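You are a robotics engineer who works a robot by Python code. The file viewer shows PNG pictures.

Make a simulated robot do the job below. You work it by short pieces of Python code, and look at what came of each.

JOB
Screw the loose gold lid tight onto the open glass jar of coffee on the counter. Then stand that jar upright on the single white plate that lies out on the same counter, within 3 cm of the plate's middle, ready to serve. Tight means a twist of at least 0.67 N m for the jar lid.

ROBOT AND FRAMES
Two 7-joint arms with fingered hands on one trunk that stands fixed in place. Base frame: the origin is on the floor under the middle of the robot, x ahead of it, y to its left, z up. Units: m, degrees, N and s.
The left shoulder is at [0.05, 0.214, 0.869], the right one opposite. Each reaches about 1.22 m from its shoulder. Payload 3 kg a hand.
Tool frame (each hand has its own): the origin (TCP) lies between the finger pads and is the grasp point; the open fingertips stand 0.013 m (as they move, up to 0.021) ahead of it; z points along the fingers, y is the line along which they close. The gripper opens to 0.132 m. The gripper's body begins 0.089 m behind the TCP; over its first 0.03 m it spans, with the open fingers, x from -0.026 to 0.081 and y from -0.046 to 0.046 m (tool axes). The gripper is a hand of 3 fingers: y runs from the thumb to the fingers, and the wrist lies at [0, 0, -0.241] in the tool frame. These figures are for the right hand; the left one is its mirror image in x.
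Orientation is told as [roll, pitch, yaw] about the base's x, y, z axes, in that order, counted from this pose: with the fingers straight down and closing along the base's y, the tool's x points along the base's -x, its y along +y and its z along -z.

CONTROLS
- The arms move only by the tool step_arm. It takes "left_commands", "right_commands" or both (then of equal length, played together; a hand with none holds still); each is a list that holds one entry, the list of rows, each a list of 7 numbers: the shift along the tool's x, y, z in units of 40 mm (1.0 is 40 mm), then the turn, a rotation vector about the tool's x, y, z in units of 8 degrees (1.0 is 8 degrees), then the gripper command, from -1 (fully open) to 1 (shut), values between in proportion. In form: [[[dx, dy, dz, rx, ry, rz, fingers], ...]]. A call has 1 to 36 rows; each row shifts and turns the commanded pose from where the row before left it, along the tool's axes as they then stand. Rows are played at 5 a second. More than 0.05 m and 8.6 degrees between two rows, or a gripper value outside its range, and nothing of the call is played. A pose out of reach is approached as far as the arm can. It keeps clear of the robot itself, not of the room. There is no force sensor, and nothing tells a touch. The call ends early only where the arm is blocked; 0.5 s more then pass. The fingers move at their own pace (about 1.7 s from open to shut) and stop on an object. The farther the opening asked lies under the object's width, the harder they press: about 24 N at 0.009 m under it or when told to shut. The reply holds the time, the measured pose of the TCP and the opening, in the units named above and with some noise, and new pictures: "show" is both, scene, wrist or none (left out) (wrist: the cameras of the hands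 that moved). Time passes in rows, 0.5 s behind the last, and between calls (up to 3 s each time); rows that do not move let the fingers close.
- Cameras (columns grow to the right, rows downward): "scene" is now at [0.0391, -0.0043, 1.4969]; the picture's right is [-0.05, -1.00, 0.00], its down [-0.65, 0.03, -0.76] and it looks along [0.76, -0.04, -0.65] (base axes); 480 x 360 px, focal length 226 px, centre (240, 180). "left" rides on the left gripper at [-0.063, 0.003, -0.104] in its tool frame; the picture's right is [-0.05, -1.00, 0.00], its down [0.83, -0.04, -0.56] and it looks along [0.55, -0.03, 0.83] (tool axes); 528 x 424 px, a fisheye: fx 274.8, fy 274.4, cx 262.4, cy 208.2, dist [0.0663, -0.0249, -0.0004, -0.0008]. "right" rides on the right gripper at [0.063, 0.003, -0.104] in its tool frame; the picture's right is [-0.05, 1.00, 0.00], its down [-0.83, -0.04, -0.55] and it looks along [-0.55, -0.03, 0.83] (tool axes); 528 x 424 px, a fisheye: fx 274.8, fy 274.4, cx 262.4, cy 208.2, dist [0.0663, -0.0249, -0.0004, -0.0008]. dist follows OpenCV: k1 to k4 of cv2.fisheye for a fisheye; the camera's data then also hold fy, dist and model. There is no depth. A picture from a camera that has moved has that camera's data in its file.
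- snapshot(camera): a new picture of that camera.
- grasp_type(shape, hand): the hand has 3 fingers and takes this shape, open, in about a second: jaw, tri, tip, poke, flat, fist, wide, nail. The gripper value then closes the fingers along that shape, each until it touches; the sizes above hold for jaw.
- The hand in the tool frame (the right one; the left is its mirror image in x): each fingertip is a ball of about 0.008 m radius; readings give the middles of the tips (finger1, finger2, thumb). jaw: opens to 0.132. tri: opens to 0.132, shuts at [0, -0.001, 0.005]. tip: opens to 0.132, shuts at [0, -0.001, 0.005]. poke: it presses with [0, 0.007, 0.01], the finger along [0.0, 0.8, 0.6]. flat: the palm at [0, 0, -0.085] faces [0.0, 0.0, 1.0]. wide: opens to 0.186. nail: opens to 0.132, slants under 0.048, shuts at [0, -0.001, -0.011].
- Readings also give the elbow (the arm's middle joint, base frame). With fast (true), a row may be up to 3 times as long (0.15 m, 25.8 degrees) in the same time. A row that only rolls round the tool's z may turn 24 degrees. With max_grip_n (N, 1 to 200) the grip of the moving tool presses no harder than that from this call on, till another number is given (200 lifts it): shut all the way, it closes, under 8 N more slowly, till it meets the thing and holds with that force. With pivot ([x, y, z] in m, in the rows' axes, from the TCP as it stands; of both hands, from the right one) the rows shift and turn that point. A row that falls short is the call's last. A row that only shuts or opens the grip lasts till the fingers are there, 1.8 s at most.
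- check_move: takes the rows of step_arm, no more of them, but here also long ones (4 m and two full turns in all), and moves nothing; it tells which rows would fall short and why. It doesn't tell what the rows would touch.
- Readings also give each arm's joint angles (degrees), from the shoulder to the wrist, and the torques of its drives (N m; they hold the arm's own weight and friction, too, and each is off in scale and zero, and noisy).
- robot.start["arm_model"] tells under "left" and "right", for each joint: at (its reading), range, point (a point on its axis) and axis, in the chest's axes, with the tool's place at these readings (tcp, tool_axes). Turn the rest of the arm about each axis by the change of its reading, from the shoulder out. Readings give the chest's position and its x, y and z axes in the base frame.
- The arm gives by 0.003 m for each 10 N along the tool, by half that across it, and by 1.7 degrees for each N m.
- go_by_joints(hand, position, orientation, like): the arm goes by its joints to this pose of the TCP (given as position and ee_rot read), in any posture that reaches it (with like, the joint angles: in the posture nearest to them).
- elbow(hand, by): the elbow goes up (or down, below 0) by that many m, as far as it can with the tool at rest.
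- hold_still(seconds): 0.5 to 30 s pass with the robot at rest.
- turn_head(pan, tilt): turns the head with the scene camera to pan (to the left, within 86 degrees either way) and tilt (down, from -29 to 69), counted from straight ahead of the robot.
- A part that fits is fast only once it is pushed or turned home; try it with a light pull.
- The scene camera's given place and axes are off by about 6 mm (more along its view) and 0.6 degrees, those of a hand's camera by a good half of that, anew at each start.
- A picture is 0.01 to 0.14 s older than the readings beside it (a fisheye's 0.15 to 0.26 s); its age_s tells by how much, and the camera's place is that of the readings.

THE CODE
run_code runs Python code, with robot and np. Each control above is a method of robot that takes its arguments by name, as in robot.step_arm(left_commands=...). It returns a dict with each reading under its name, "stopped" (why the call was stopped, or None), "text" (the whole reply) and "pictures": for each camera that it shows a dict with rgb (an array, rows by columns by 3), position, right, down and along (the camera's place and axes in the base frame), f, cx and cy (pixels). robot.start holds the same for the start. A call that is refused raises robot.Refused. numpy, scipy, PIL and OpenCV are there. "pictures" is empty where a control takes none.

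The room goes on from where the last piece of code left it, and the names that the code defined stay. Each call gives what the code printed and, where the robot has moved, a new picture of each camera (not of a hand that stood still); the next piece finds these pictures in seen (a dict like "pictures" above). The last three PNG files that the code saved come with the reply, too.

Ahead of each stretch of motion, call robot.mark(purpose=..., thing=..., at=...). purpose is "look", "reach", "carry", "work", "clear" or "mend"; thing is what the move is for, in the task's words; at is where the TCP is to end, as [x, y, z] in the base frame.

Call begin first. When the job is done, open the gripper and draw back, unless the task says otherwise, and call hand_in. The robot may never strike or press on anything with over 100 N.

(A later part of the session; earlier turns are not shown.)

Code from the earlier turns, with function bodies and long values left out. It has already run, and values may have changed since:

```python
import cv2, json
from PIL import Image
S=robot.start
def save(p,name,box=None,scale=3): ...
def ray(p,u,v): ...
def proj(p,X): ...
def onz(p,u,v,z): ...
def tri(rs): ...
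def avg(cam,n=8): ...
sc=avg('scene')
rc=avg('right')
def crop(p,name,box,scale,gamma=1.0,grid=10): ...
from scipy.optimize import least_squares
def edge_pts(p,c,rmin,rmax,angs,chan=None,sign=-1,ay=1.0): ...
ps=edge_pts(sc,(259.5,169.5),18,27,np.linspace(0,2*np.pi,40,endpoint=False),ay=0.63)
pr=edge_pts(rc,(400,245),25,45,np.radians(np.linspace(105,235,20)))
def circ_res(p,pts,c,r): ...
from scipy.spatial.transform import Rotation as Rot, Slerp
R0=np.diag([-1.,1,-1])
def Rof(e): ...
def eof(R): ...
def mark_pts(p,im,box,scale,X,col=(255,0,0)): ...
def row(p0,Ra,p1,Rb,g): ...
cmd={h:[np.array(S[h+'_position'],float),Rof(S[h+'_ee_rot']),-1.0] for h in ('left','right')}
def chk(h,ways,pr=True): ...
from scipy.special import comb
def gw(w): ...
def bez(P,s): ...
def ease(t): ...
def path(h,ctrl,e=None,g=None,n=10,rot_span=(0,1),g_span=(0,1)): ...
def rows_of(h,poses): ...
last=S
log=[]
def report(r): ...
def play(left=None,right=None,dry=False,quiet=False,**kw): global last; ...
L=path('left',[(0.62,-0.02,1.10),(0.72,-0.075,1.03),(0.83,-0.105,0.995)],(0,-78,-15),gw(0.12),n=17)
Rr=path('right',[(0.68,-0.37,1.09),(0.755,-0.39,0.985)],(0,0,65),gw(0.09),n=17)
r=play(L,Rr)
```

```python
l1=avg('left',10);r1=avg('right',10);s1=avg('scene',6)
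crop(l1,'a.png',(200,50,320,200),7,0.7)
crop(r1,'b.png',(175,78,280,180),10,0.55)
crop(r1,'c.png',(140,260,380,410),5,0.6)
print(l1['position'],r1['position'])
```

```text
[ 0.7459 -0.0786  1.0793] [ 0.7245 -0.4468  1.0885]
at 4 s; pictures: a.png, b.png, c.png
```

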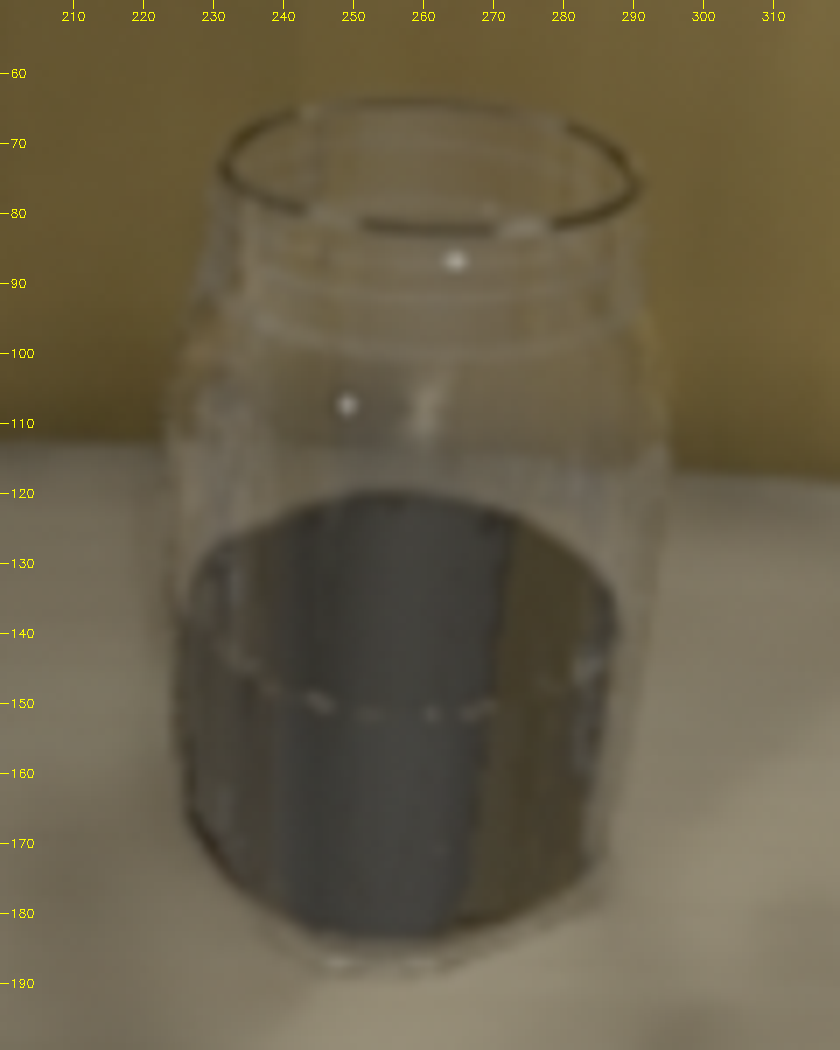

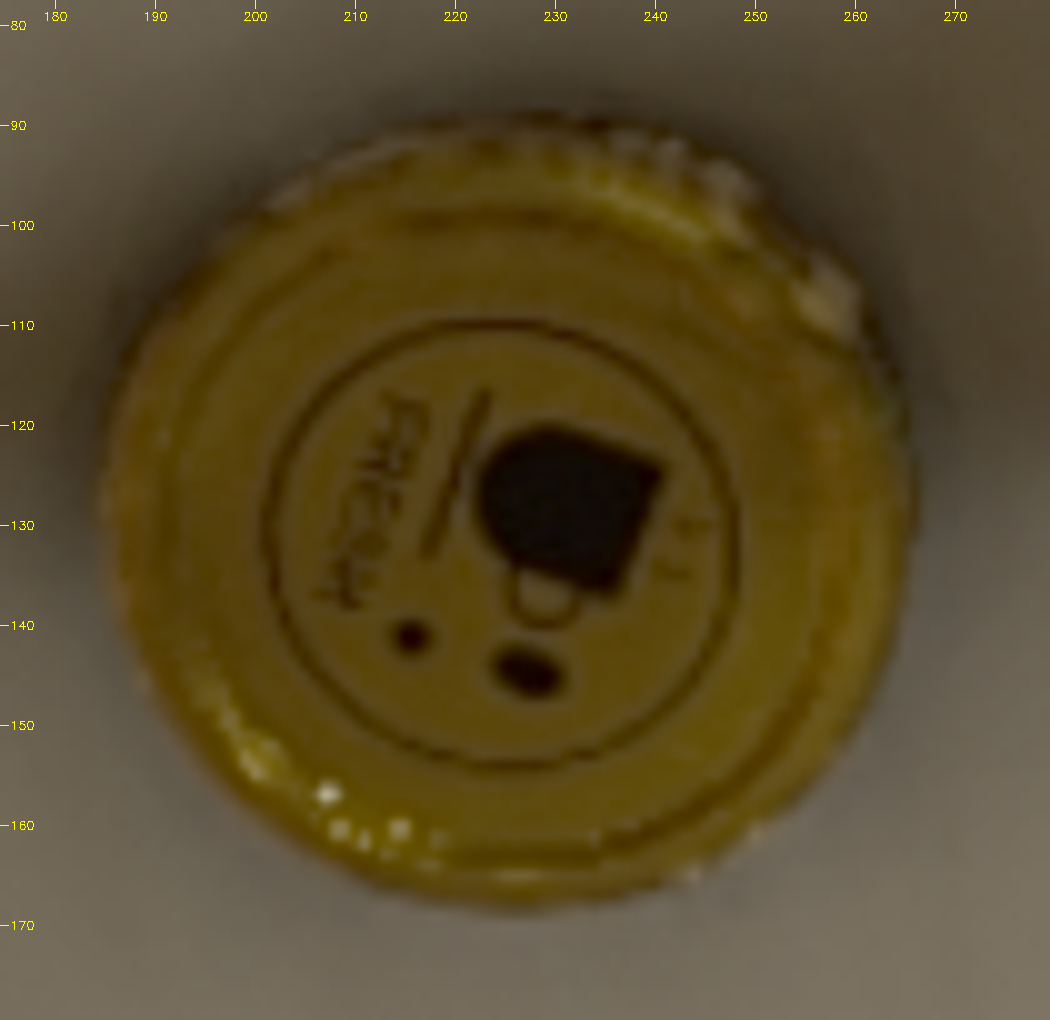

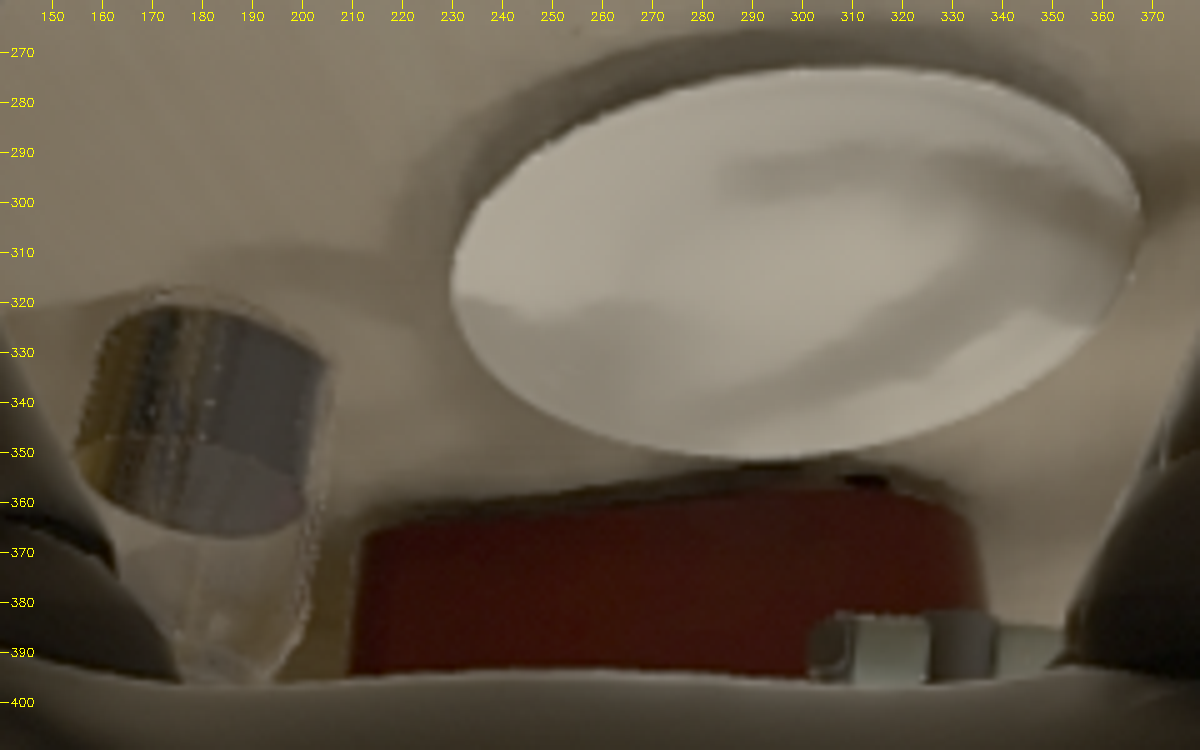

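```python
def tips_w(r,h):
    R=Rof(r[h+'_ee_rot']);p=np.array(r[h+'_position'])
    return np.array([p+R@np.array(t) for t in r[h+'_fingertips']])
def draw_ball(p,im,box,scale,X,rad=0.008,col=(255,0,0)):
    d=X-p['position'];d/=np.linalg.norm(d);a=np.cross(d,[0.3,0.2,1]);a/=np.linalg.norm(a);b=np.cross(d,a)
    t=np.linspace(0,2*np.pi,24)
    for u,v in proj(p,X+rad*(np.outer(np.cos(t),a)+np.outer(np.sin(t),b))):
        cv2.circle(im,(int((u-box[0]+.5)*scale),int((v-box[1]+.5)*scale)),1,col,-1)
def show_tips(p,r,h,name,box,scale=3):
    im=crop(p,name,box,scale,0.5,20)
    for X in tips_w(r,h): draw_ball(p,im,box,scale,X)
    Image.fromarray(im).save(name)
show_tips(r1,r,'right','a.png',(100,140,430,270),4)
show_tips(l1,r,'left','b.png',(60,130,528,320),3)
crop(l1,'c.png',(60,60,170,190),7,0.7)
```

```text
at 4 s; pictures: a.png, b.png, c.png
```

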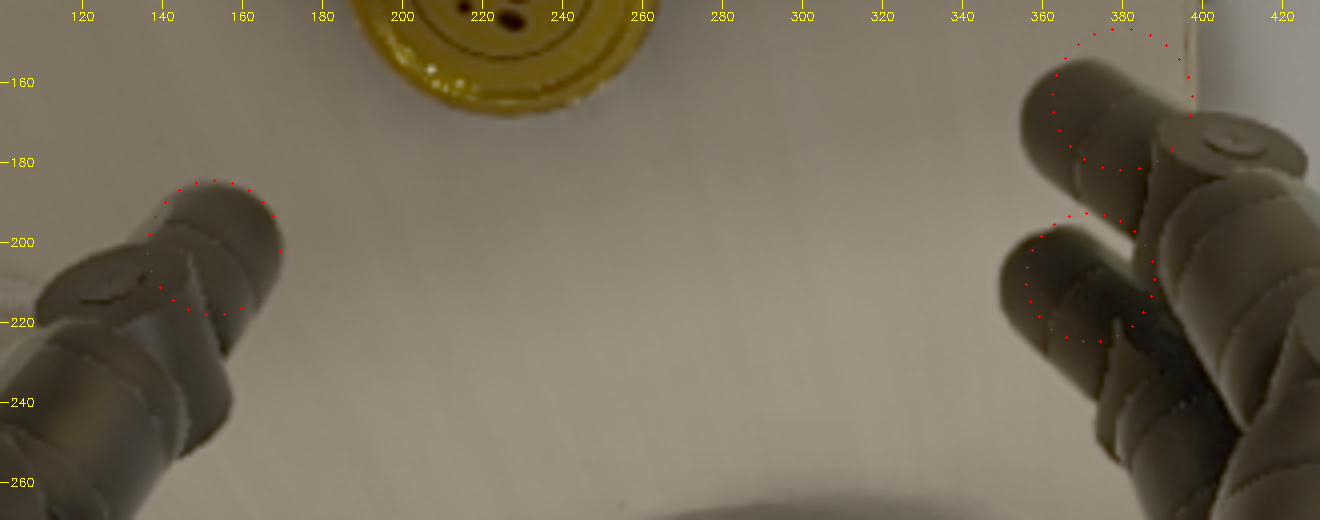

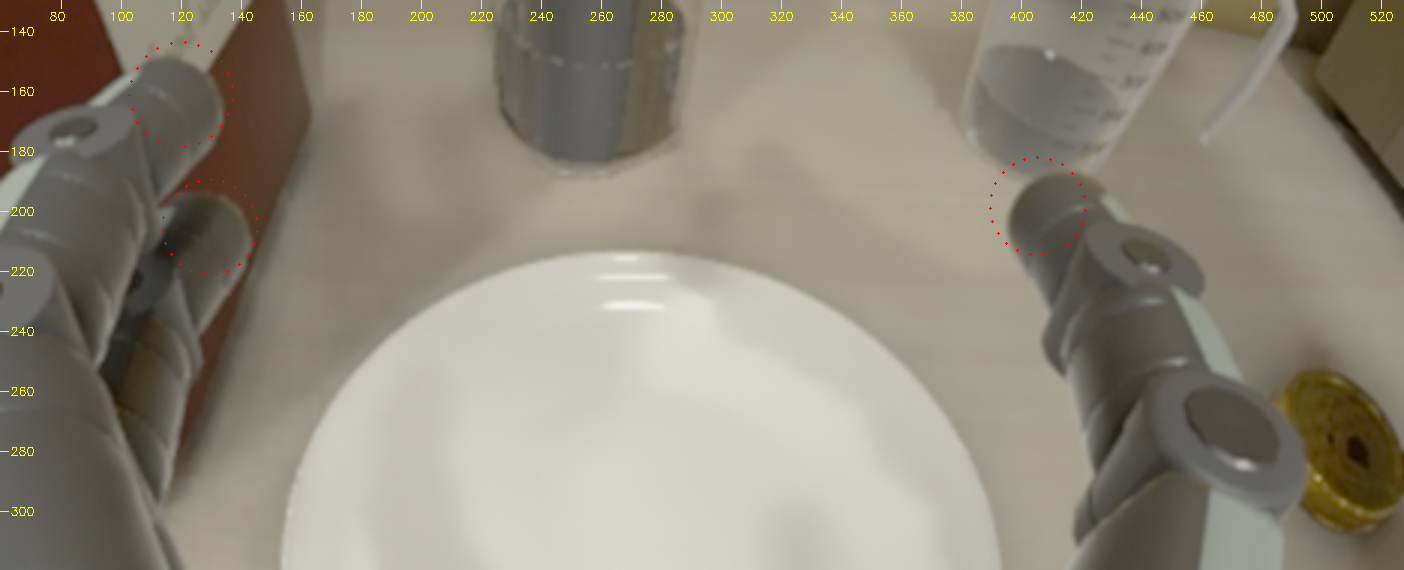

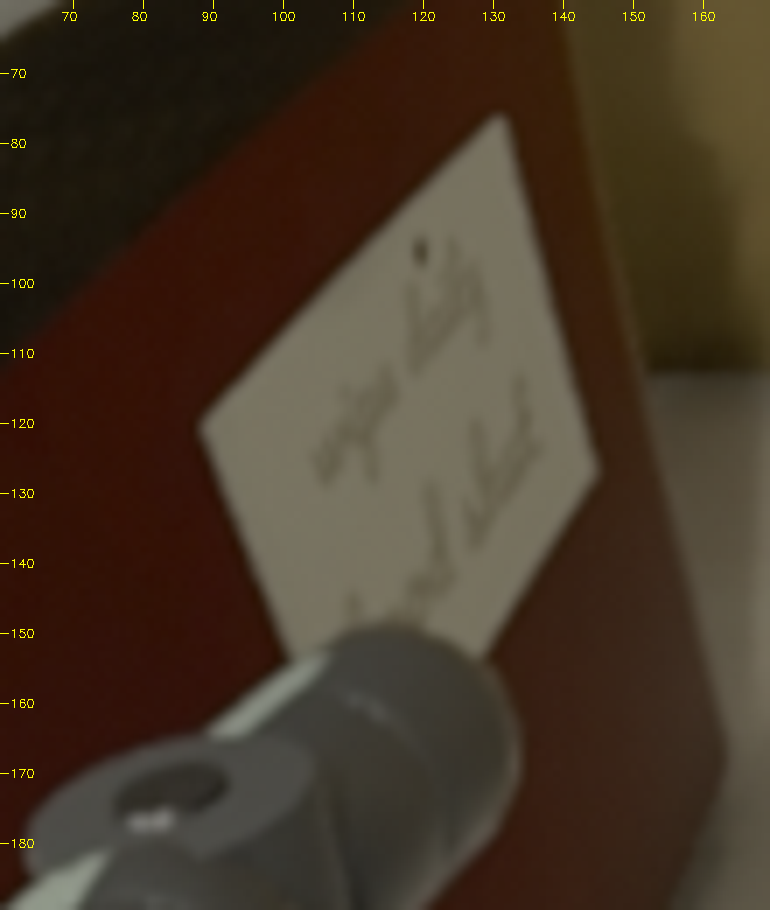

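```python
from scipy.ndimage import map_coordinates, gaussian_filter
def gray(p,ch=None):
    a=np.asarray(p['rgb']).astype(float)
    return a.mean(2) if ch is None else a@np.array(ch)
def snap_edges(p,uv,nrm,w=4,mode='fall',ch=None,sig=0.6):
    g=gaussian_filter(gray(p,ch),sig);out=[]
    ts=np.arange(-w,w+.01,.1)
    for (u,v),n in zip(uv,nrm):
        val=map_coordinates(g,[v+ts*n[1],u+ts*n[0]],order=3,mode='nearest')
        sc_={'fall':-np.gradient(val),'rise':np.gradient(val),'abs':np.abs(np.gradient(val)),'dark':np.gradient(np.gradient(val))}[mode]
        i=np.argmax(sc_[2:-2])+2
        out.append((u+ts[i]*n[0],v+ts[i]*n[1]))
    return np.array(out)
def ell_edges(p,c,a,b,angs,phi=0,**kw):
    t=np.radians(angs);Rm=np.array([[np.cos(phi),-np.sin(phi)],[np.sin(phi),np.cos(phi)]])
    uv=np.c_[a*np.cos(t),b*np.sin(t)]@Rm.T+np.array(c);n=np.c_[b*np.cos(t),a*np.sin(t)]@Rm.T;n/=np.linalg.norm(n,axis=1)[:,None]
    return snap_edges(p,uv,n,**kw)
def circ3(c,r,angs=np.arange(0,360,5.)):
    t=np.radians(angs);return np.array(c)+r*np.c_[np.cos(t),np.sin(t),0*t]
def circ_edges(p,c,r,angs,**kw):
    uv=proj(p,circ3(c,r,angs));uv2=proj(p,circ3(c,r,angs+.5));tn=uv2-uv;n=np.c_[tn[:,1],-tn[:,0]];n/=np.linalg.norm(n,axis=1)[:,None]
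    s=np.sign(np.sum(n*(uv-proj(p,np.array(c))),1));return snap_edges(p,uv,n*s[:,None],**kw)
E={}
E['plate_l1']=ell_edges(l1,(273,318),120,104,np.r_[np.arange(130,410,10.)],w=7)
E['plate_r1']=ell_edges(r1,(298.7,312.3),69.5,38.5,np.r_[np.arange(25,335,10.)],phi=-0.1,w=4)
E['plate_sc']=ps;E['plate_rc']=pr
E['ring_r1']=ell_edges(r1,(224.6,132),23.3,22,np.arange(0,360,15.),w=2.5,mode='dark')
E['rim_l1']=ell_edges(l1,(261,73.5),29,9,np.r_[-170,-160,-150,-140,-100,-90,-80,-70,-45,-35,-25,-10,0,10,20,30,40,50,80,90,100,130,140,150,160,170,180.],phi=0.035,w=2.5,mode='dark')
E['tipR']=[ell_edges(r1,(371.2,170.8),16.5,16.5,np.arange(140,290,10.),w=3,mode='rise'),ell_edges(r1,(365,211.3),15.5,15.5,np.arange(140,290,10.),w=3,mode='rise'),ell_edges(r1,(153.7,201.3),16.3,16.3,np.arange(230,380,10.),w=3,mode='rise')]
E['tipL']=[ell_edges(l1,(116.2,166.5),17.5,17.5,np.arange(260,400,10.),w=3,mode='abs',ch=[1,-.2,-.8]),ell_edges(l1,(127.5,210),16,16,np.arange(260,400,10.),w=3,mode='abs',ch=[1,-.2,-.8]),ell_edges(l1,(412.5,204),16.5,16.5,np.arange(150,290,10.),w=3,mode='rise')]
def overlay(p,name,box,scale,sets,gamma=.6):
    im=crop(p,name,box,scale,gamma,20)
    for k,uv in enumerate(sets):
        for u,v in uv: cv2.circle(im,(int((u-box[0]+.5)*scale),int((v-box[1]+.5)*scale)),2 if scale>3 else 1,[(255,0,0),(0,255,255),(0,255,0),(255,0,255)][k%4],-1)
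    Image.fromarray(im).save(name)
overlay(l1,'a.png',(80,50,528,424),3,[E['plate_l1'],E['rim_l1'],np.vstack(E['tipL'])])
overlay(r1,'b.png',(120,70,420,400),3.5,[E['plate_r1'],E['ring_r1'],np.vstack(E['tipR'])])
crop(l1,'c.png',(478,240,528,315),14,0.6,5)
```

```text
at 4 s; pictures: a.png, b.png, c.png
```

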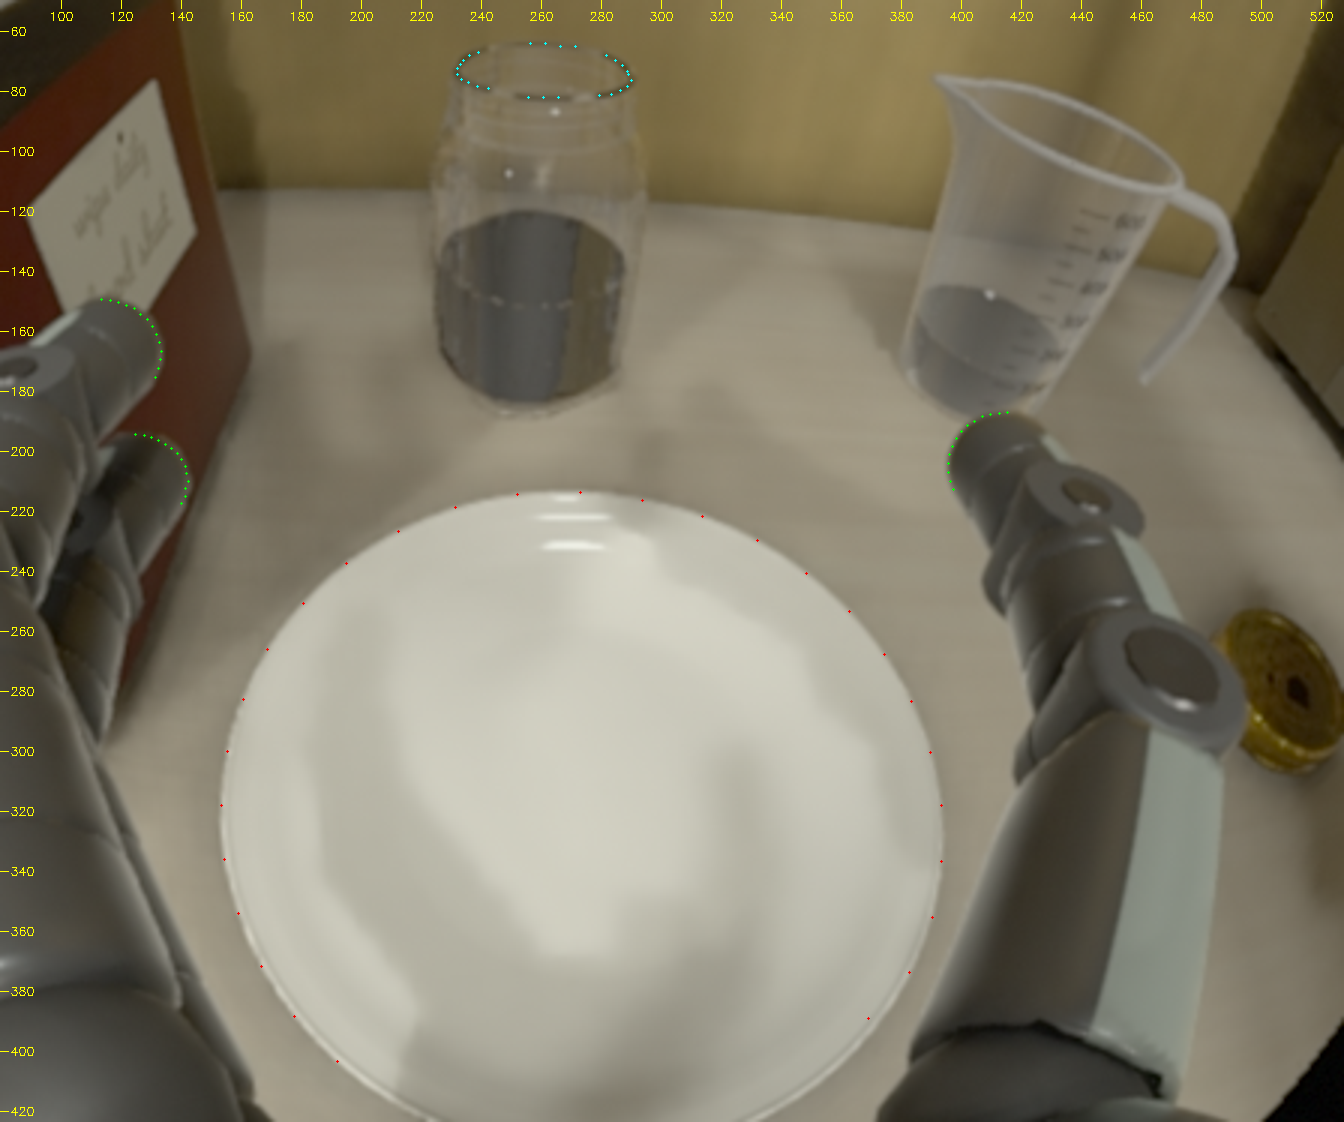

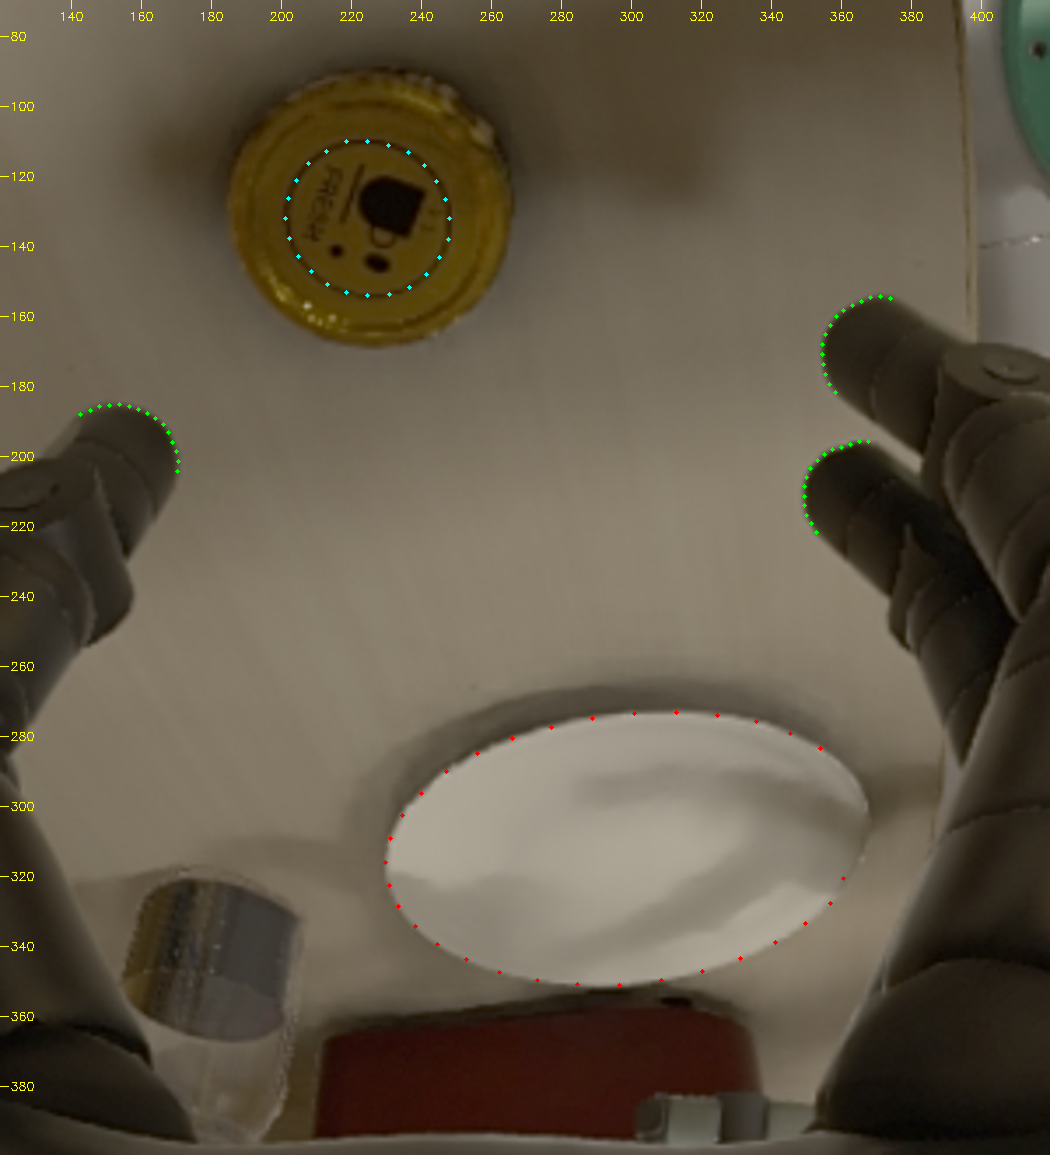

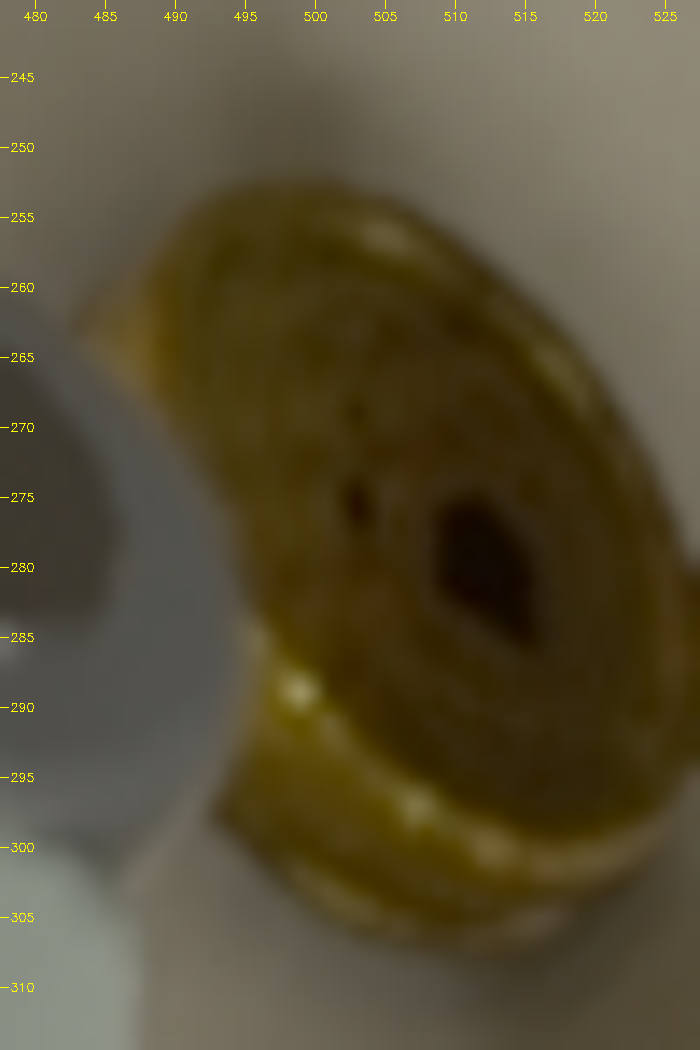

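```python
def cam_in_tool(p,r,h):
    R=Rof(r[h+'_ee_rot']);t=np.array(r[h+'_position'])
    return R.T@(p['position']-t),R.T@np.c_[p['right'],p['down'],p['along']]
for h in('left','right'):
    print(h,*cam_in_tool(S['pictures'][h],S,h));print(*cam_in_tool(seen[h],r,h))
    P=np.array([robot.snapshot(camera=h)['pictures'][h]['position'] for i in range(4)]);print(P, seen[h]['position'])
```

```text
left [-0.0631  0.0032 -0.105 ] [[-0.0518  0.8304  0.5547]
 [-0.9987 -0.0429 -0.0292]
 [-0.0005 -0.5556  0.8314]]
[-0.0619  0.0046 -0.1029] [[-0.0523  0.8306  0.5545]
 [-0.9987 -0.0448 -0.0271]
 [ 0.0024 -0.5551  0.8319]]
[[ 0.7459 -0.0786  1.0793]
 [ 0.7459 -0.0786  1.0793]
 [ 0.7459 -0.0786  1.0793]
 [ 0.7459 -0.0786  1.0793]] [ 0.7459 -0.0786  1.0793]
right [ 0.064   0.0035 -0.1047] [[-0.053  -0.8311 -0.5535]
 [ 0.9985 -0.0447 -0.0285]
 [-0.001  -0.5542  0.8324]]
[ 0.0634  0.0026 -0.1024] [[-0.0532 -0.8311 -0.5535]
 [ 0.9986 -0.0447 -0.0289]
 [-0.0008 -0.5542  0.8323]]
[[ 0.7245 -0.4468  1.0885]
 [ 0.7245 -0.4468  1.0885]
 [ 0.7245 -0.4468  1.0885]
 [ 0.7245 -0.4468  1.0885]] [ 0.7245 -0.4468  1.0885]
at 4 s; pictures: none, as the robot has not moved
```

```python
def orth(M): U,_,V=np.linalg.svd(M);return U@V
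MR=orth(np.array([[-0.0528,-0.8309,-0.5539],[0.9986,-0.0444,-0.0286],[-0.0008,-0.5546,0.8320]]))
ML=orth(np.array([[-0.0524,0.8307,0.5543],[-0.9986,-0.0442,-0.0284],[0.0008,-0.5550,0.8318]]))
MNT={'right':(np.array([.0632,.0032,-.104]),MR),'left':(np.array([-.0632,.0032,-.104]),ML)}
def tool_of(p,h):
    C=orth(np.c_[p['right'],p['down'],p['along']]);R=C@MNT[h][1].T
    return p['position']-R@MNT[h][0],R
for h,p in (('left',l1),('right',r1),('left',S['pictures']['left']),('right',rc)):
    t,R=tool_of(p,h);print(h,t,eof(R))
def corr(p,x):
    C=orth(np.c_[p['right'],p['down'],p['along']]);q=dict(p)
    q['position']=p['position']+C@x[:3];C2=C@Rot.from_rotvec(np.radians(x[3:6])).as_matrix()
    q['right'],q['down'],q['along']=C2.T;return q
def rays(p,uv):
    uv=np.atleast_2d(uv)
    if p.get('model')=='fisheye':
        xd=(uv[:,0]-p['cx'])/p['f'];yd=(uv[:,1]-p['cy'])/p['fy'];td=np.hypot(xd,yd);t=td.copy();k=p['dist']
        for _ in range(12): t=td/(1+k[0]*t**2+k[1]*t**4+k[2]*t**6+k[3]*t**8)
        s=np.sin(t)/np.maximum(td,1e-9);d=np.outer(xd*s,p['right'])+np.outer(yd*s,p['down'])+np.outer(np.cos(t),p['along'])
    else:
        d=np.outer((uv[:,0]-p['cx'])/p['f'],p['right'])+np.outer((uv[:,1]-p['cy'])/p['f'],p['down'])+p['along']
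    return d/np.linalg.norm(d,axis=1)[:,None]
def cres(p,uv,c,r):
    def f(uv):
        d=rays(p,uv);P=p['position']+d*((c[2]-p['position'][2])/d[:,2])[:,None];return np.hypot(P[:,0]-c[0],P[:,1]-c[1])-r
    f0=f(uv);g=np.hypot(f(uv+[.1,0])-f0,f(uv+[0,.1])-f0)/.1
    return f0/g
def bres(p,uv,X,r):
    v=X-p['position'];D=np.linalg.norm(v);return (np.arccos(np.clip(rays(p,uv)@(v/D),-1,1))-np.arcsin(r/D))*p['f']
def centroid(p,c,rad,thr=.5):
    g=gray(p);yy,xx=np.mgrid[:g.shape[0],:g.shape[1]];m=np.hypot(xx-c[0],yy-c[1])<rad
    lo=g[m].min();hi=np.percentile(g[m],80);w=np.clip((hi-g)/(hi-lo)-0.25,0,.5)*m
    return np.array([(w*xx).sum(),(w*yy).sum()])/w.sum()
cup={'r1':np.array([230.9,128.0]),'rc':centroid(rc,(259.8,247.2),6),'l1':centroid(l1,(512,280),8),'sc':np.array([323.5,175.6])}
bean={'r1':np.array([227.3,144.7]),'rc':np.array([267.9,250.1]),'l1':np.array([503,275.5])}
print(cup)
tR=np.array([[.012,.0531,.0058],[-.012,.0531,.0058],[0,-.0530,.0037]]);tL=np.array([[-.012,.0676,.005],[.012,.0676,.005],[0,-.0689,.0042]])
def tipsW(p,h,T):
    t,R=tool_of(p,h);return t+T@R.T
WR=tipsW(r1,'right',tR);WL=tipsW(l1,'left',tL)
rim_sc=np.array([[256,125.3],[268,125.4],[257.3,123.8],[266,123.8],[258,127.9],[266.6,128]])
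def unpack(x):
    return dict(cR=x[0:6],cL=x[6:12],cS=x[12:18],plate=x[18:22],ring=x[22:26],cup=x[26:28],bean=x[28:30],rim=x[30:34],tip=x[34],htip=x[35:38],cof=x[38:43])
cof_l1_top=np.array([[228.5,130],[240,123],[256,119.7],[272,122.5],[284,131],[287.3,138],[245,150],[261,151.5],[268,150.8],[235,145]])
cof_l1_bot=np.array([[230,172],[238,179.3],[255,183.5],[270,181],[281,175.5]])
cof_r1_top=np.array([[155,353],[163,361],[175,365.5],[186,367],[196,364.5]])
cof_r1_bot=np.array([[163,324],[175,321],[188,323],[200,328.5]])
def res(x,split=False):
    u=unpack(x);V={'r1':corr(r1,u['cR']),'rc':corr(rc,u['cR']),'l1':corr(l1,u['cL']),'sc':corr(sc,u['cS'])};o={}
    for k in V: o['pl'+k]=cres(V[k],E['plate_'+k],u['plate'][:3],u['plate'][3])/1.5
    o['ring']=cres(V['r1'],E['ring_r1'],u['ring'][:3],u['ring'][3])/1.
    for k in cup:o['cup'+k]=(proj(V[k],np.r_[u['cup'],u['ring'][2]])[0]-cup[k])/.6
    for k in bean:o['bean'+k]=(proj(V[k],np.r_[u['bean'],u['ring'][2]])[0]-bean[k])/.6
    o['rim']=cres(V['l1'],E['rim_l1'],u['rim'][:3],u['rim'][3])/1.
    o['rims']=cres(V['sc'],rim_sc,u['rim'][:3],u['rim'][3])/1.
    for i in range(3):
        o['tR%d'%i]=bres(V['r1'],E['tipR'][i],WR[i],u['tip'])/3
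        o['tL%d'%i]=bres(V['l1'],E['tipL'][i],WL[i],u['tip'])/3
    for k,uv in (('sc',(317.5,151)),('rc',(274.5,311)),('l1',(461,176.5))): o['h'+k]=(proj(V[k],u['htip'])[0]-uv)/1.
    c=u['cof']
    o['cof']=np.r_[cres(V['l1'],cof_l1_top,[c[0],c[1],c[2]],c[4]),cres(V['l1'],cof_l1_bot,[c[0],c[1],c[3]],c[4]),cres(V['r1'],cof_r1_top,[c[0],c[1],c[2]],c[4]),cres(V['r1'],cof_r1_bot,[c[0],c[1],c[3]],c[4])]/1.5
    o['axis']=(c[:2]-u['rim'][:2])/.001
    sh=np.array([.002,.002,.004,.3,.3,.3])
    o['pr']=np.r_[u['cR']/sh,u['cL']/sh,u['cS']/sh/1.8,(u['tip']-.008)/.0005]
    return o if split else np.concatenate(list(o.values()))
x0=np.r_[np.zeros(18),.828,-.129,.89,.098,.76,-.39,.89,.018,.76,-.39,.76,-.38,1.01,-.157,1.0,.029,.008,.9,-.4,.91,1.01,-.157,.93,.88,.034]
f=least_squares(res,x0,x_scale=np.r_[[.002]*3,[.3]*3,[.002]*3,[.3]*3,[.002]*3,[.3]*3,[.002]*25])
U=unpack(f.x);sd=unpack(np.sqrt(np.diag(np.linalg.inv(f.jac.T@f.jac))))
for k in U:print(k,U[k],'+-',sd[k])
print({k:round(float(np.sqrt(np.mean(v**2))),2) for k,v in res(f.x,True).items()})
```

```text
left [ 0.8307 -0.1039  0.9957] [  0.9276 -77.8892 -15.6435]
right [ 0.7547 -0.3904  0.9849] [-0.102  -0.3719 64.877 ]
left [0.5245 0.0983 1.1403] [ -0.0781  -0.0685 -12.6359]
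right [ 0.5369 -0.3291  1.1138] [ -0.0883  -0.0703 -12.5137]
{'r1': array([230.9, 128. ]), 'rc': array([259.837 , 247.4211]), 'l1': array([512.3516, 280.2236]), 'sc': array([323.5, 175.6])}
cR [ 0.0001 -0.0014 -0.0021  0.3677  0.269   0.5227] +- [0.0005 0.0006 0.001  0.1388 0.1131 0.177 ]
cL [-0.0019 -0.001   0.0048  0.7437 -0.0489  0.4647] +- [0.0007 0.0007 0.0008 0.2155 0.2012 0.1367]
cS [-0.0012  0.0012  0.0031 -0.5575 -0.3234  0.1434] +- [0.0034 0.0033 0.0055 0.2027 0.2024 0.3693]
plate [ 0.8398 -0.1216  0.867   0.1011] +- [0.0008 0.0006 0.001  0.0004]
ring [ 0.7856 -0.3985  0.8607  0.0202] +- [0.0005 0.0005 0.0013 0.0002]
cup [ 0.7787 -0.3993] +- [0.0006 0.0006]
bean [ 0.7895 -0.3878] +- [0.0006 0.0006]
rim [ 1.0319 -0.1505  1.0074  0.0741] +- [0.0024 0.0013 0.0036 0.0107]
tip 0.00810686322947311 +- 0.0002889224472462526
htip [ 0.9281 -0.4119  0.8921] +- [0.0024 0.0025 0.0025]
cof [ 1.0318 -0.15    0.9158  0.857   0.0352] +- [0.0022 0.001  0.0014 0.002  0.0007]
{'plr1': 0.85, 'plrc': 0.3, 'pll1': 0.82, 'plsc': 0.41, 'ring': 0.19, 'cupr1': 0.18, 'cuprc': 0.07, 'cupl1': 0.15, 'cupsc': 0.65, 'beanr1': 0.28, 'beanrc': 0.47, 'beanl1': 0.68, 'rim': 5.75, 'rims': 1.98, 'tR0': 0.92, 'tL0': 0.4, 'tR1': 0.5, 'tL1': 0.51, 'tR2': 0.71, 'tL2': 0.8, 'hsc': 0.42, 'hrc': 0.72, 'hl1': 0.58, 'cof': 2.69, 'axis': 0.37, 'pr': 1.01}
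at 4 s; pictures: none, as the robot has not moved
```

```python
def cres(p,uv,c,r):
    Q=proj(p,circ3(c,r,np.arange(0,361,3.)));uv=np.atleast_2d(uv)
    A=Q[:-1];B=Q[1:];D=B-A
    t=np.clip(((uv[:,None]-A)*D).sum(2)/(D*D).sum(1),0,1);Rr_=uv[:,None]-(A+t[...,None]*D);d=np.linalg.norm(Rr_,axis=2);i=d.argmin(1);k=np.arange(len(uv))
    return (D[i,0]*Rr_[k,i,1]-D[i,1]*Rr_[k,i,0])/np.linalg.norm(D[i],axis=1)
x0=f.x.copy();x0[30:34]=[1.032,-.15,.975,.031]
XS=np.r_[[.002]*3,[.3]*3,[.002]*3,[.3]*3,[.002]*3,[.3]*3,[.002]*25]
f=least_squares(res,x0,x_scale=XS,loss='soft_l1')
U=unpack(f.x);sd=unpack(np.sqrt(np.diag(np.linalg.inv(f.jac.T@f.jac))))
for k in U:print(k,U[k],'+-',sd[k])
print({k:round(float(np.sqrt(np.mean(v**2))),2) for k,v in res(f.x,True).items()})
Vr=corr(r1,U['cR']);Vl=corr(l1,U['cL']);Vrc=corr(rc,U['cR']);Vs=corr(sc,U['cS'])
lc=U['ring'][:3]
sets=lambda V:[proj(V,circ3(lc,.0335)),proj(V,circ3(lc-[0,0,.013],.035))]
overlay(Vr,'a.png',(175,78,280,180),8,sets(Vr));overlay(Vrc,'b.png',(235,222,290,272),14,sets(Vrc));overlay(Vl,'c.png',(478,240,528,315),12,sets(Vl))
for z in (.84,.845,.85,.855):
    print(z,'front r1',[onz(Vr,u,v,z)[:2] for u,v in [(393,80),(397,160)]],'rc',[onz(Vrc,u,v,z)[:2] for u,v in [(200,163.5),(300,162.5),(390,165)]])
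```

```text
cR [ 0.001  -0.0017 -0.0054  0.1078 -0.0146 -0.1115] +- [0.0006 0.0007 0.0012 0.1538 0.1201 0.1935]
cL [-0.0022 -0.003   0.0064 -0.2463  0.0587 -0.2081] +- [0.0007 0.0008 0.0009 0.2656 0.2252 0.157 ]
cS [-0.001   0.0012 -0.0051 -0.393  -0.386   0.2441] +- [0.0036 0.0037 0.0064 0.2187 0.2165 0.3964]
plate [ 0.8372 -0.1222  0.8692  0.1   ] +- [0.0008 0.0006 0.0011 0.0004]
ring [ 0.7865 -0.3993  0.8623  0.0204] +- [0.0006 0.0006 0.0015 0.0003]
cup [ 0.7794 -0.4002] +- [0.0007 0.0007]
bean [ 0.7902 -0.3885] +- [0.0007 0.0007]
rim [ 1.0336 -0.1514  0.9815  0.0305] +- [0.0023 0.001  0.0013 0.0005]
tip 0.007865613691033752 +- 0.00032306325798882264
htip [ 0.9296 -0.4119  0.892 ] +- [0.0024 0.0025 0.0026]
cof [ 1.0337 -0.1511  0.9039  0.8567  0.0364] +- [0.0022 0.001  0.0017 0.0022 0.0008]
{'plr1': 0.29, 'plrc': 0.18, 'pll1': 0.42, 'plsc': 0.1, 'ring': 0.18, 'cupr1': 0.03, 'cuprc': 0.39, 'cupl1': 0.31, 'cupsc': 0.52, 'beanr1': 0.05, 'beanrc': 0.15, 'beanl1': 0.11, 'rim': 0.37, 'rims': 0.27, 'tR0': 0.45, 'tL0': 0.32, 'tR1': 0.14, 'tL1': 0.11, 'tR2': 0.46, 'tL2': 0.29, 'hsc': 0.14, 'hrc': 0.17, 'hl1': 0.15, 'cof': 0.27, 'axis': 0.27, 'pr': 0.8}
0.84 front r1 [array([ 0.6271, -0.3706]), array([ 0.6471, -0.2882])] rc [array([ 0.6114, -0.4486]), array([ 0.651 , -0.3011]), array([ 0.6902, -0.1589])]
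0.845 front r1 [array([ 0.629 , -0.3722]), array([ 0.6485, -0.2914])] rc [array([ 0.6096, -0.4468]), array([ 0.6487, -0.3012]), array([ 0.6874, -0.1609])]
0.85 front r1 [array([ 0.6308, -0.3738]), array([ 0.65  , -0.2946])] rc [array([ 0.6078, -0.445 ]), array([ 0.6463, -0.3014]), array([ 0.6845, -0.1629])]
0.855 front r1 [array([ 0.6327, -0.3754]), array([ 0.6515, -0.2978])] rc [array([ 0.6059, -0.4432]), array([ 0.644 , -0.3015]), array([ 0.6817, -0.1649])]
at 4 s; pictures: a.png, b.png, c.png
```

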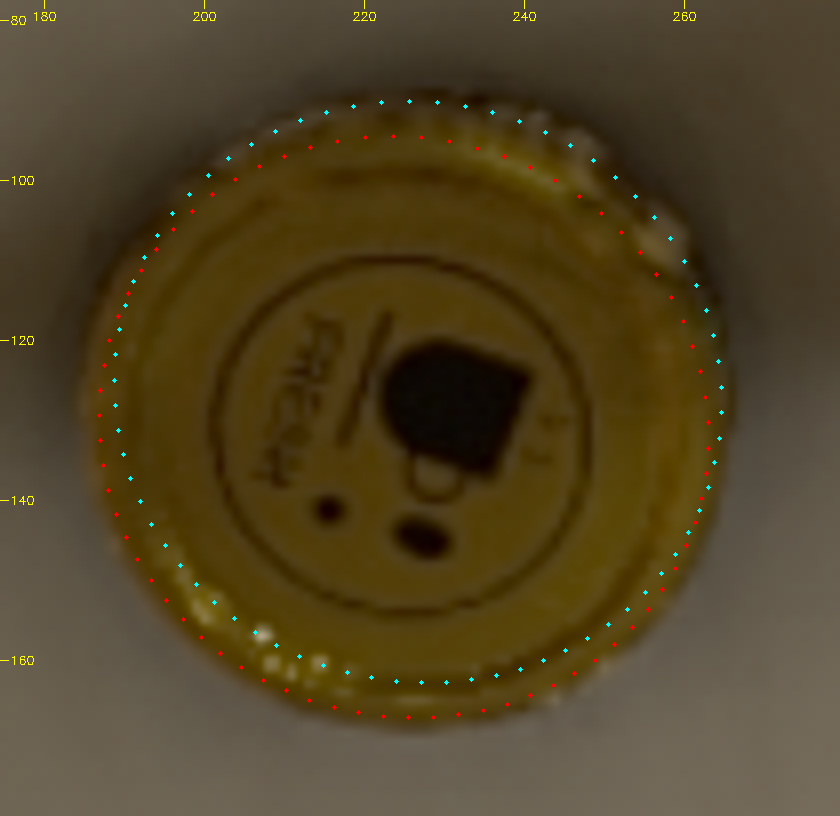

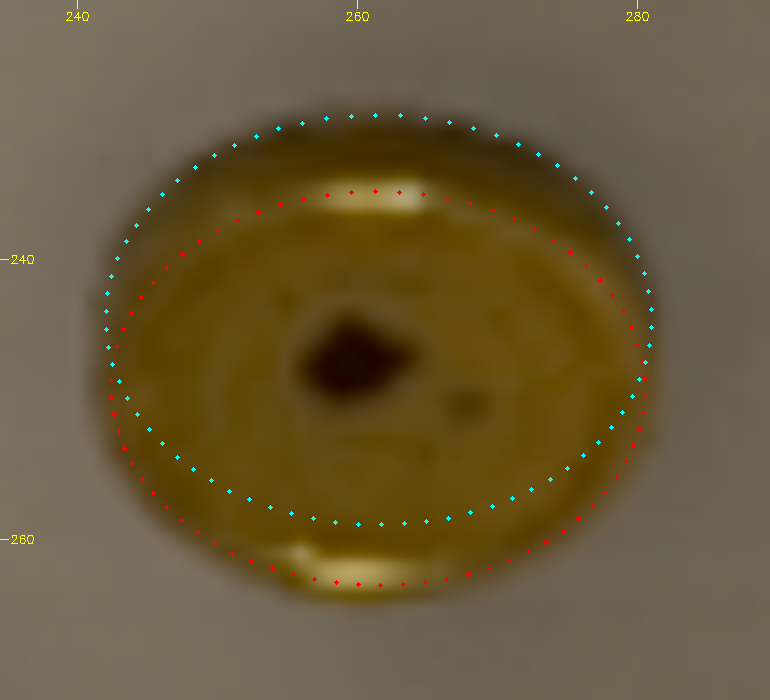

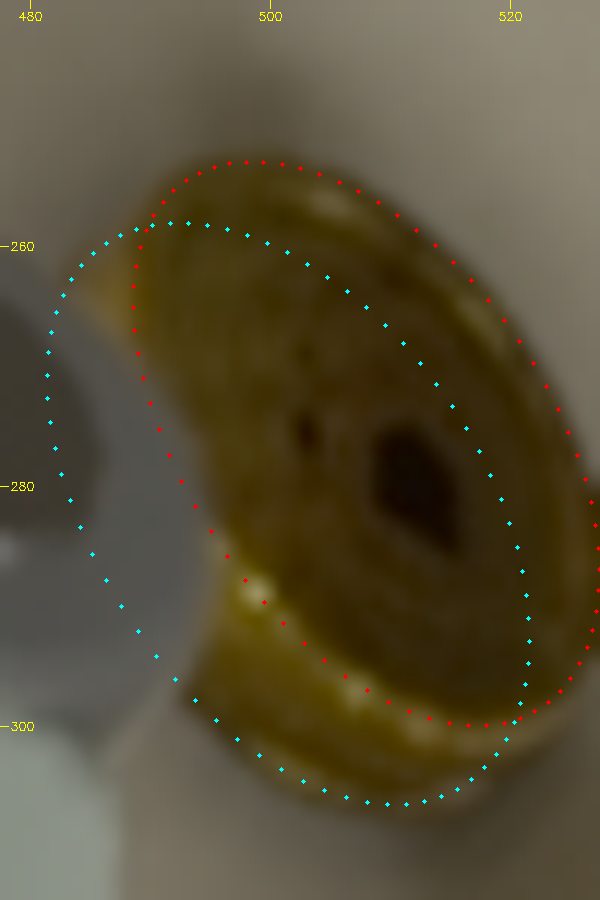

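```python
ZC=0.8495
J0=np.array([1.0336,-0.1514]);PL=np.array([0.8372,-0.1222]);LID=np.array([0.7865,-0.3993])
d=np.array([np.cos(np.radians(-15)),np.sin(np.radians(-15))]);nrm=np.array([-d[1],d[0]])
for V,uv in ((Vl,(163,168)),(Vl,(120,280)),(Vr,(212,364)),(Vr,(300,353)),(Vl,(381,172)),(Vl,(154,112.5)),(Vl,(300,117))):
    X=onz(V,*uv,ZC+.005)[:2];print(uv,X,'along',(X-J0)@d,'side',(X-J0)@nrm)
sets=[proj(Vl,circ3([*J0,z],.040)) for z in (ZC,.90,.945)]
overlay(Vl,'a.png',(200,50,320,200),7,sets,.7)
GL=np.r_[J0-0.002*d,0.900]
L=path('left',[(0.89,-0.113,0.945),np.r_[GL[:2]-.07*d,.912],GL],(0,-78,-15),gw(0.112),n=14)
Rr=path('right',[(*LID,0.95),(*LID,0.90),(*LID,0.8655)],(0,0,65),gw(0.09),n=14)
play(L,Rr,dry=True)
```

```text
(163, 168) [ 1.0559 -0.0285] along -0.010254980455674165 side 0.12452337483116752
(120, 280) [0.8928 0.0136] along -0.17872210192241275 side 0.12288661381426226
(212, 364) [ 1.0649 -0.0229] along -0.003062757521936094 side 0.1322316366942564
(300, 353) [0.8881 0.0091] along -0.18211371180149852 side 0.11739684574786478
(381, 172) [ 0.9949 -0.3249] along 0.007539853589369723 side -0.17757764623692243
(154, 112.5) [ 1.232  -0.0047] along 0.15371706656505166 side 0.19305186885508713
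(300, 117) [ 1.1628 -0.2604] along 0.1529698288099824 side -0.0718141573282158
left_commands 14 max step 0.026055639045162785 1.6731206170482396e-15
right_commands 14 max step 0.014514102425264753 3.031563717585951e-15
every row is in reach
left fingertips at the last pose, as now bent (base frame): [[1.055, -0.088, 0.91], [1.05, -0.087, 0.887], [1.017, -0.219, 0.899]]
right fingertips at the last pose, as now bent (base frame): [[0.733, -0.387, 0.86], [0.744, -0.365, 0.86], [0.835, -0.421, 0.862]]
at 4 s; pictures: scene, a.png
```

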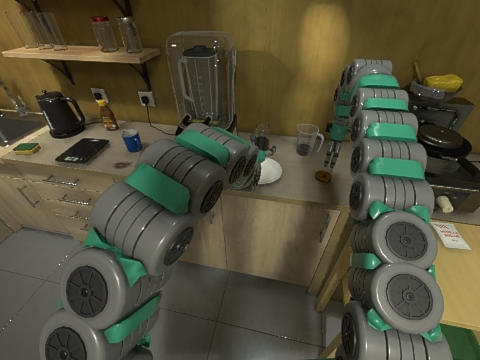

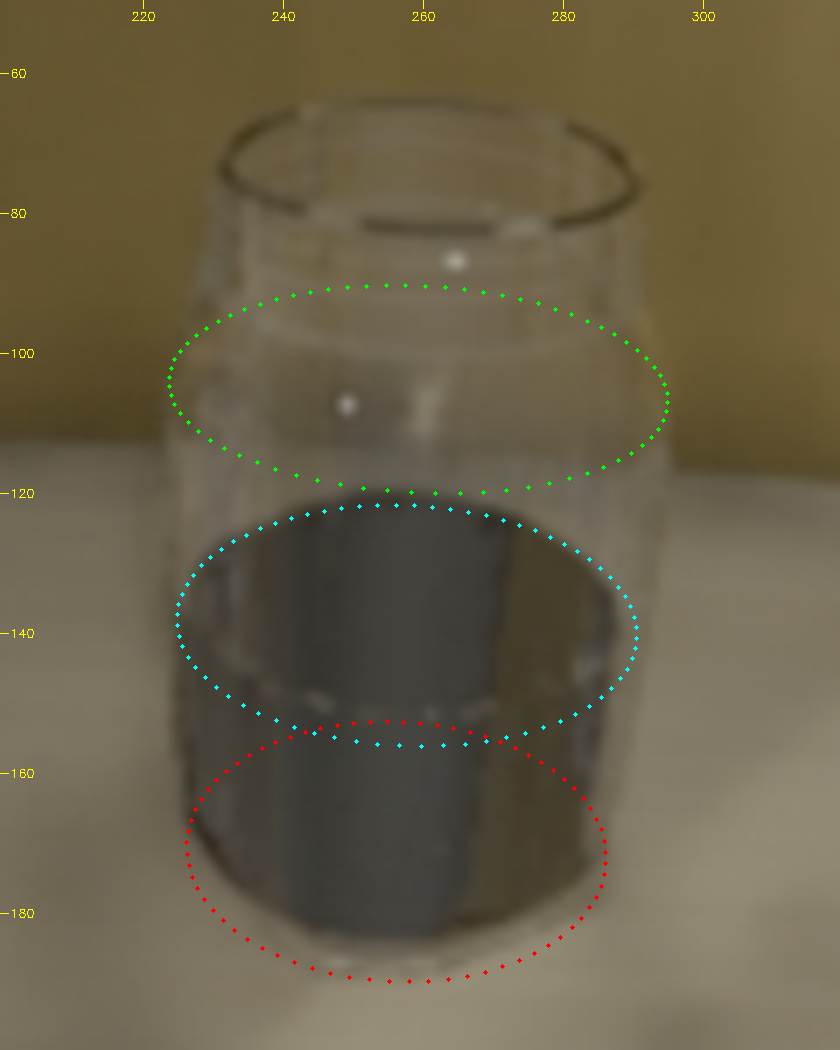

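```python
robot.mark(purpose='reach',thing='jar (left hand) and gold lid (right hand)',at=[float(v) for v in GL])
r=play(L,Rr)
l2=avg('left',6);r2=avg('right',6)
for h,p in (('left',l2),('right',r2)):
    t,R=tool_of(p,h);print(h,t,eof(R),1000*(t-cmd[h][0]))
Vl=corr(l2,U['cL']);Vr=corr(r2,U['cR'])
overlay(Vl,'a.png',(60,0,470,380),2.6,[proj(Vl,circ3([*J0,z],rr)) for z,rr in ((ZC,.0405),(.9039,.0364),(.9815,.0305))],.7)
overlay(Vr,'b.png',(120,70,420,300),4,[proj(Vr,circ3(lc,.0204)),proj(Vr,circ3(lc,.0335)),proj(Vr,circ3(lc-[0,0,.013],.0355))],.5)
```

```text
t 7.1 stopped None
left [1.031, -0.1505, 0.8983] [0.8, -77.8, -15.6] w 0.112 | err mm [-0.7  0.4 -1.7] deg [0.21 0.15 0.18]
   q [-23.4, 27.1, 0.4, 8.9, 28.2, -5.4, 64.0] tau [0.32, -24.24, -0.03, -5.7, -0.23, -0.69, 0.01] elb [0.5534, 0.004, 1.0663] tips [[-0.012, 0.0634, 0.0051], [0.0117, 0.0645, 0.0046], [-0.0002, -0.0648, 0.004]]
right [0.7858, -0.3982, 0.8656] [-0.2, -0.4, 64.8] w 0.0907 | err mm [-0.7  1.1  0.1] deg [ 0.28 -0.35 -0.2 ]
   q [15.0, 22.4, -0.5, 5.7, 0.7, 29.9, -169.0] tau [0.41, -24.0, 1.62, -3.94, 0.06, -0.06, -0.08] elb [0.549, -0.3385, 1.2091] tips [[0.0123, 0.0531, 0.0058], [-0.012, 0.0531, 0.0059], [0.0006, -0.0544, 0.0052]]
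left [ 1.0303 -0.149   0.8991] [  0.7507 -77.778  -15.5176] [-1.3826  1.8901 -0.8914]
right [ 0.7853 -0.4     0.8656] [-0.1392 -0.4162 64.8349] [-1.1801 -0.6844  0.07  ]
at 7 s; pictures: scene, right, left, a.png, b.png
```

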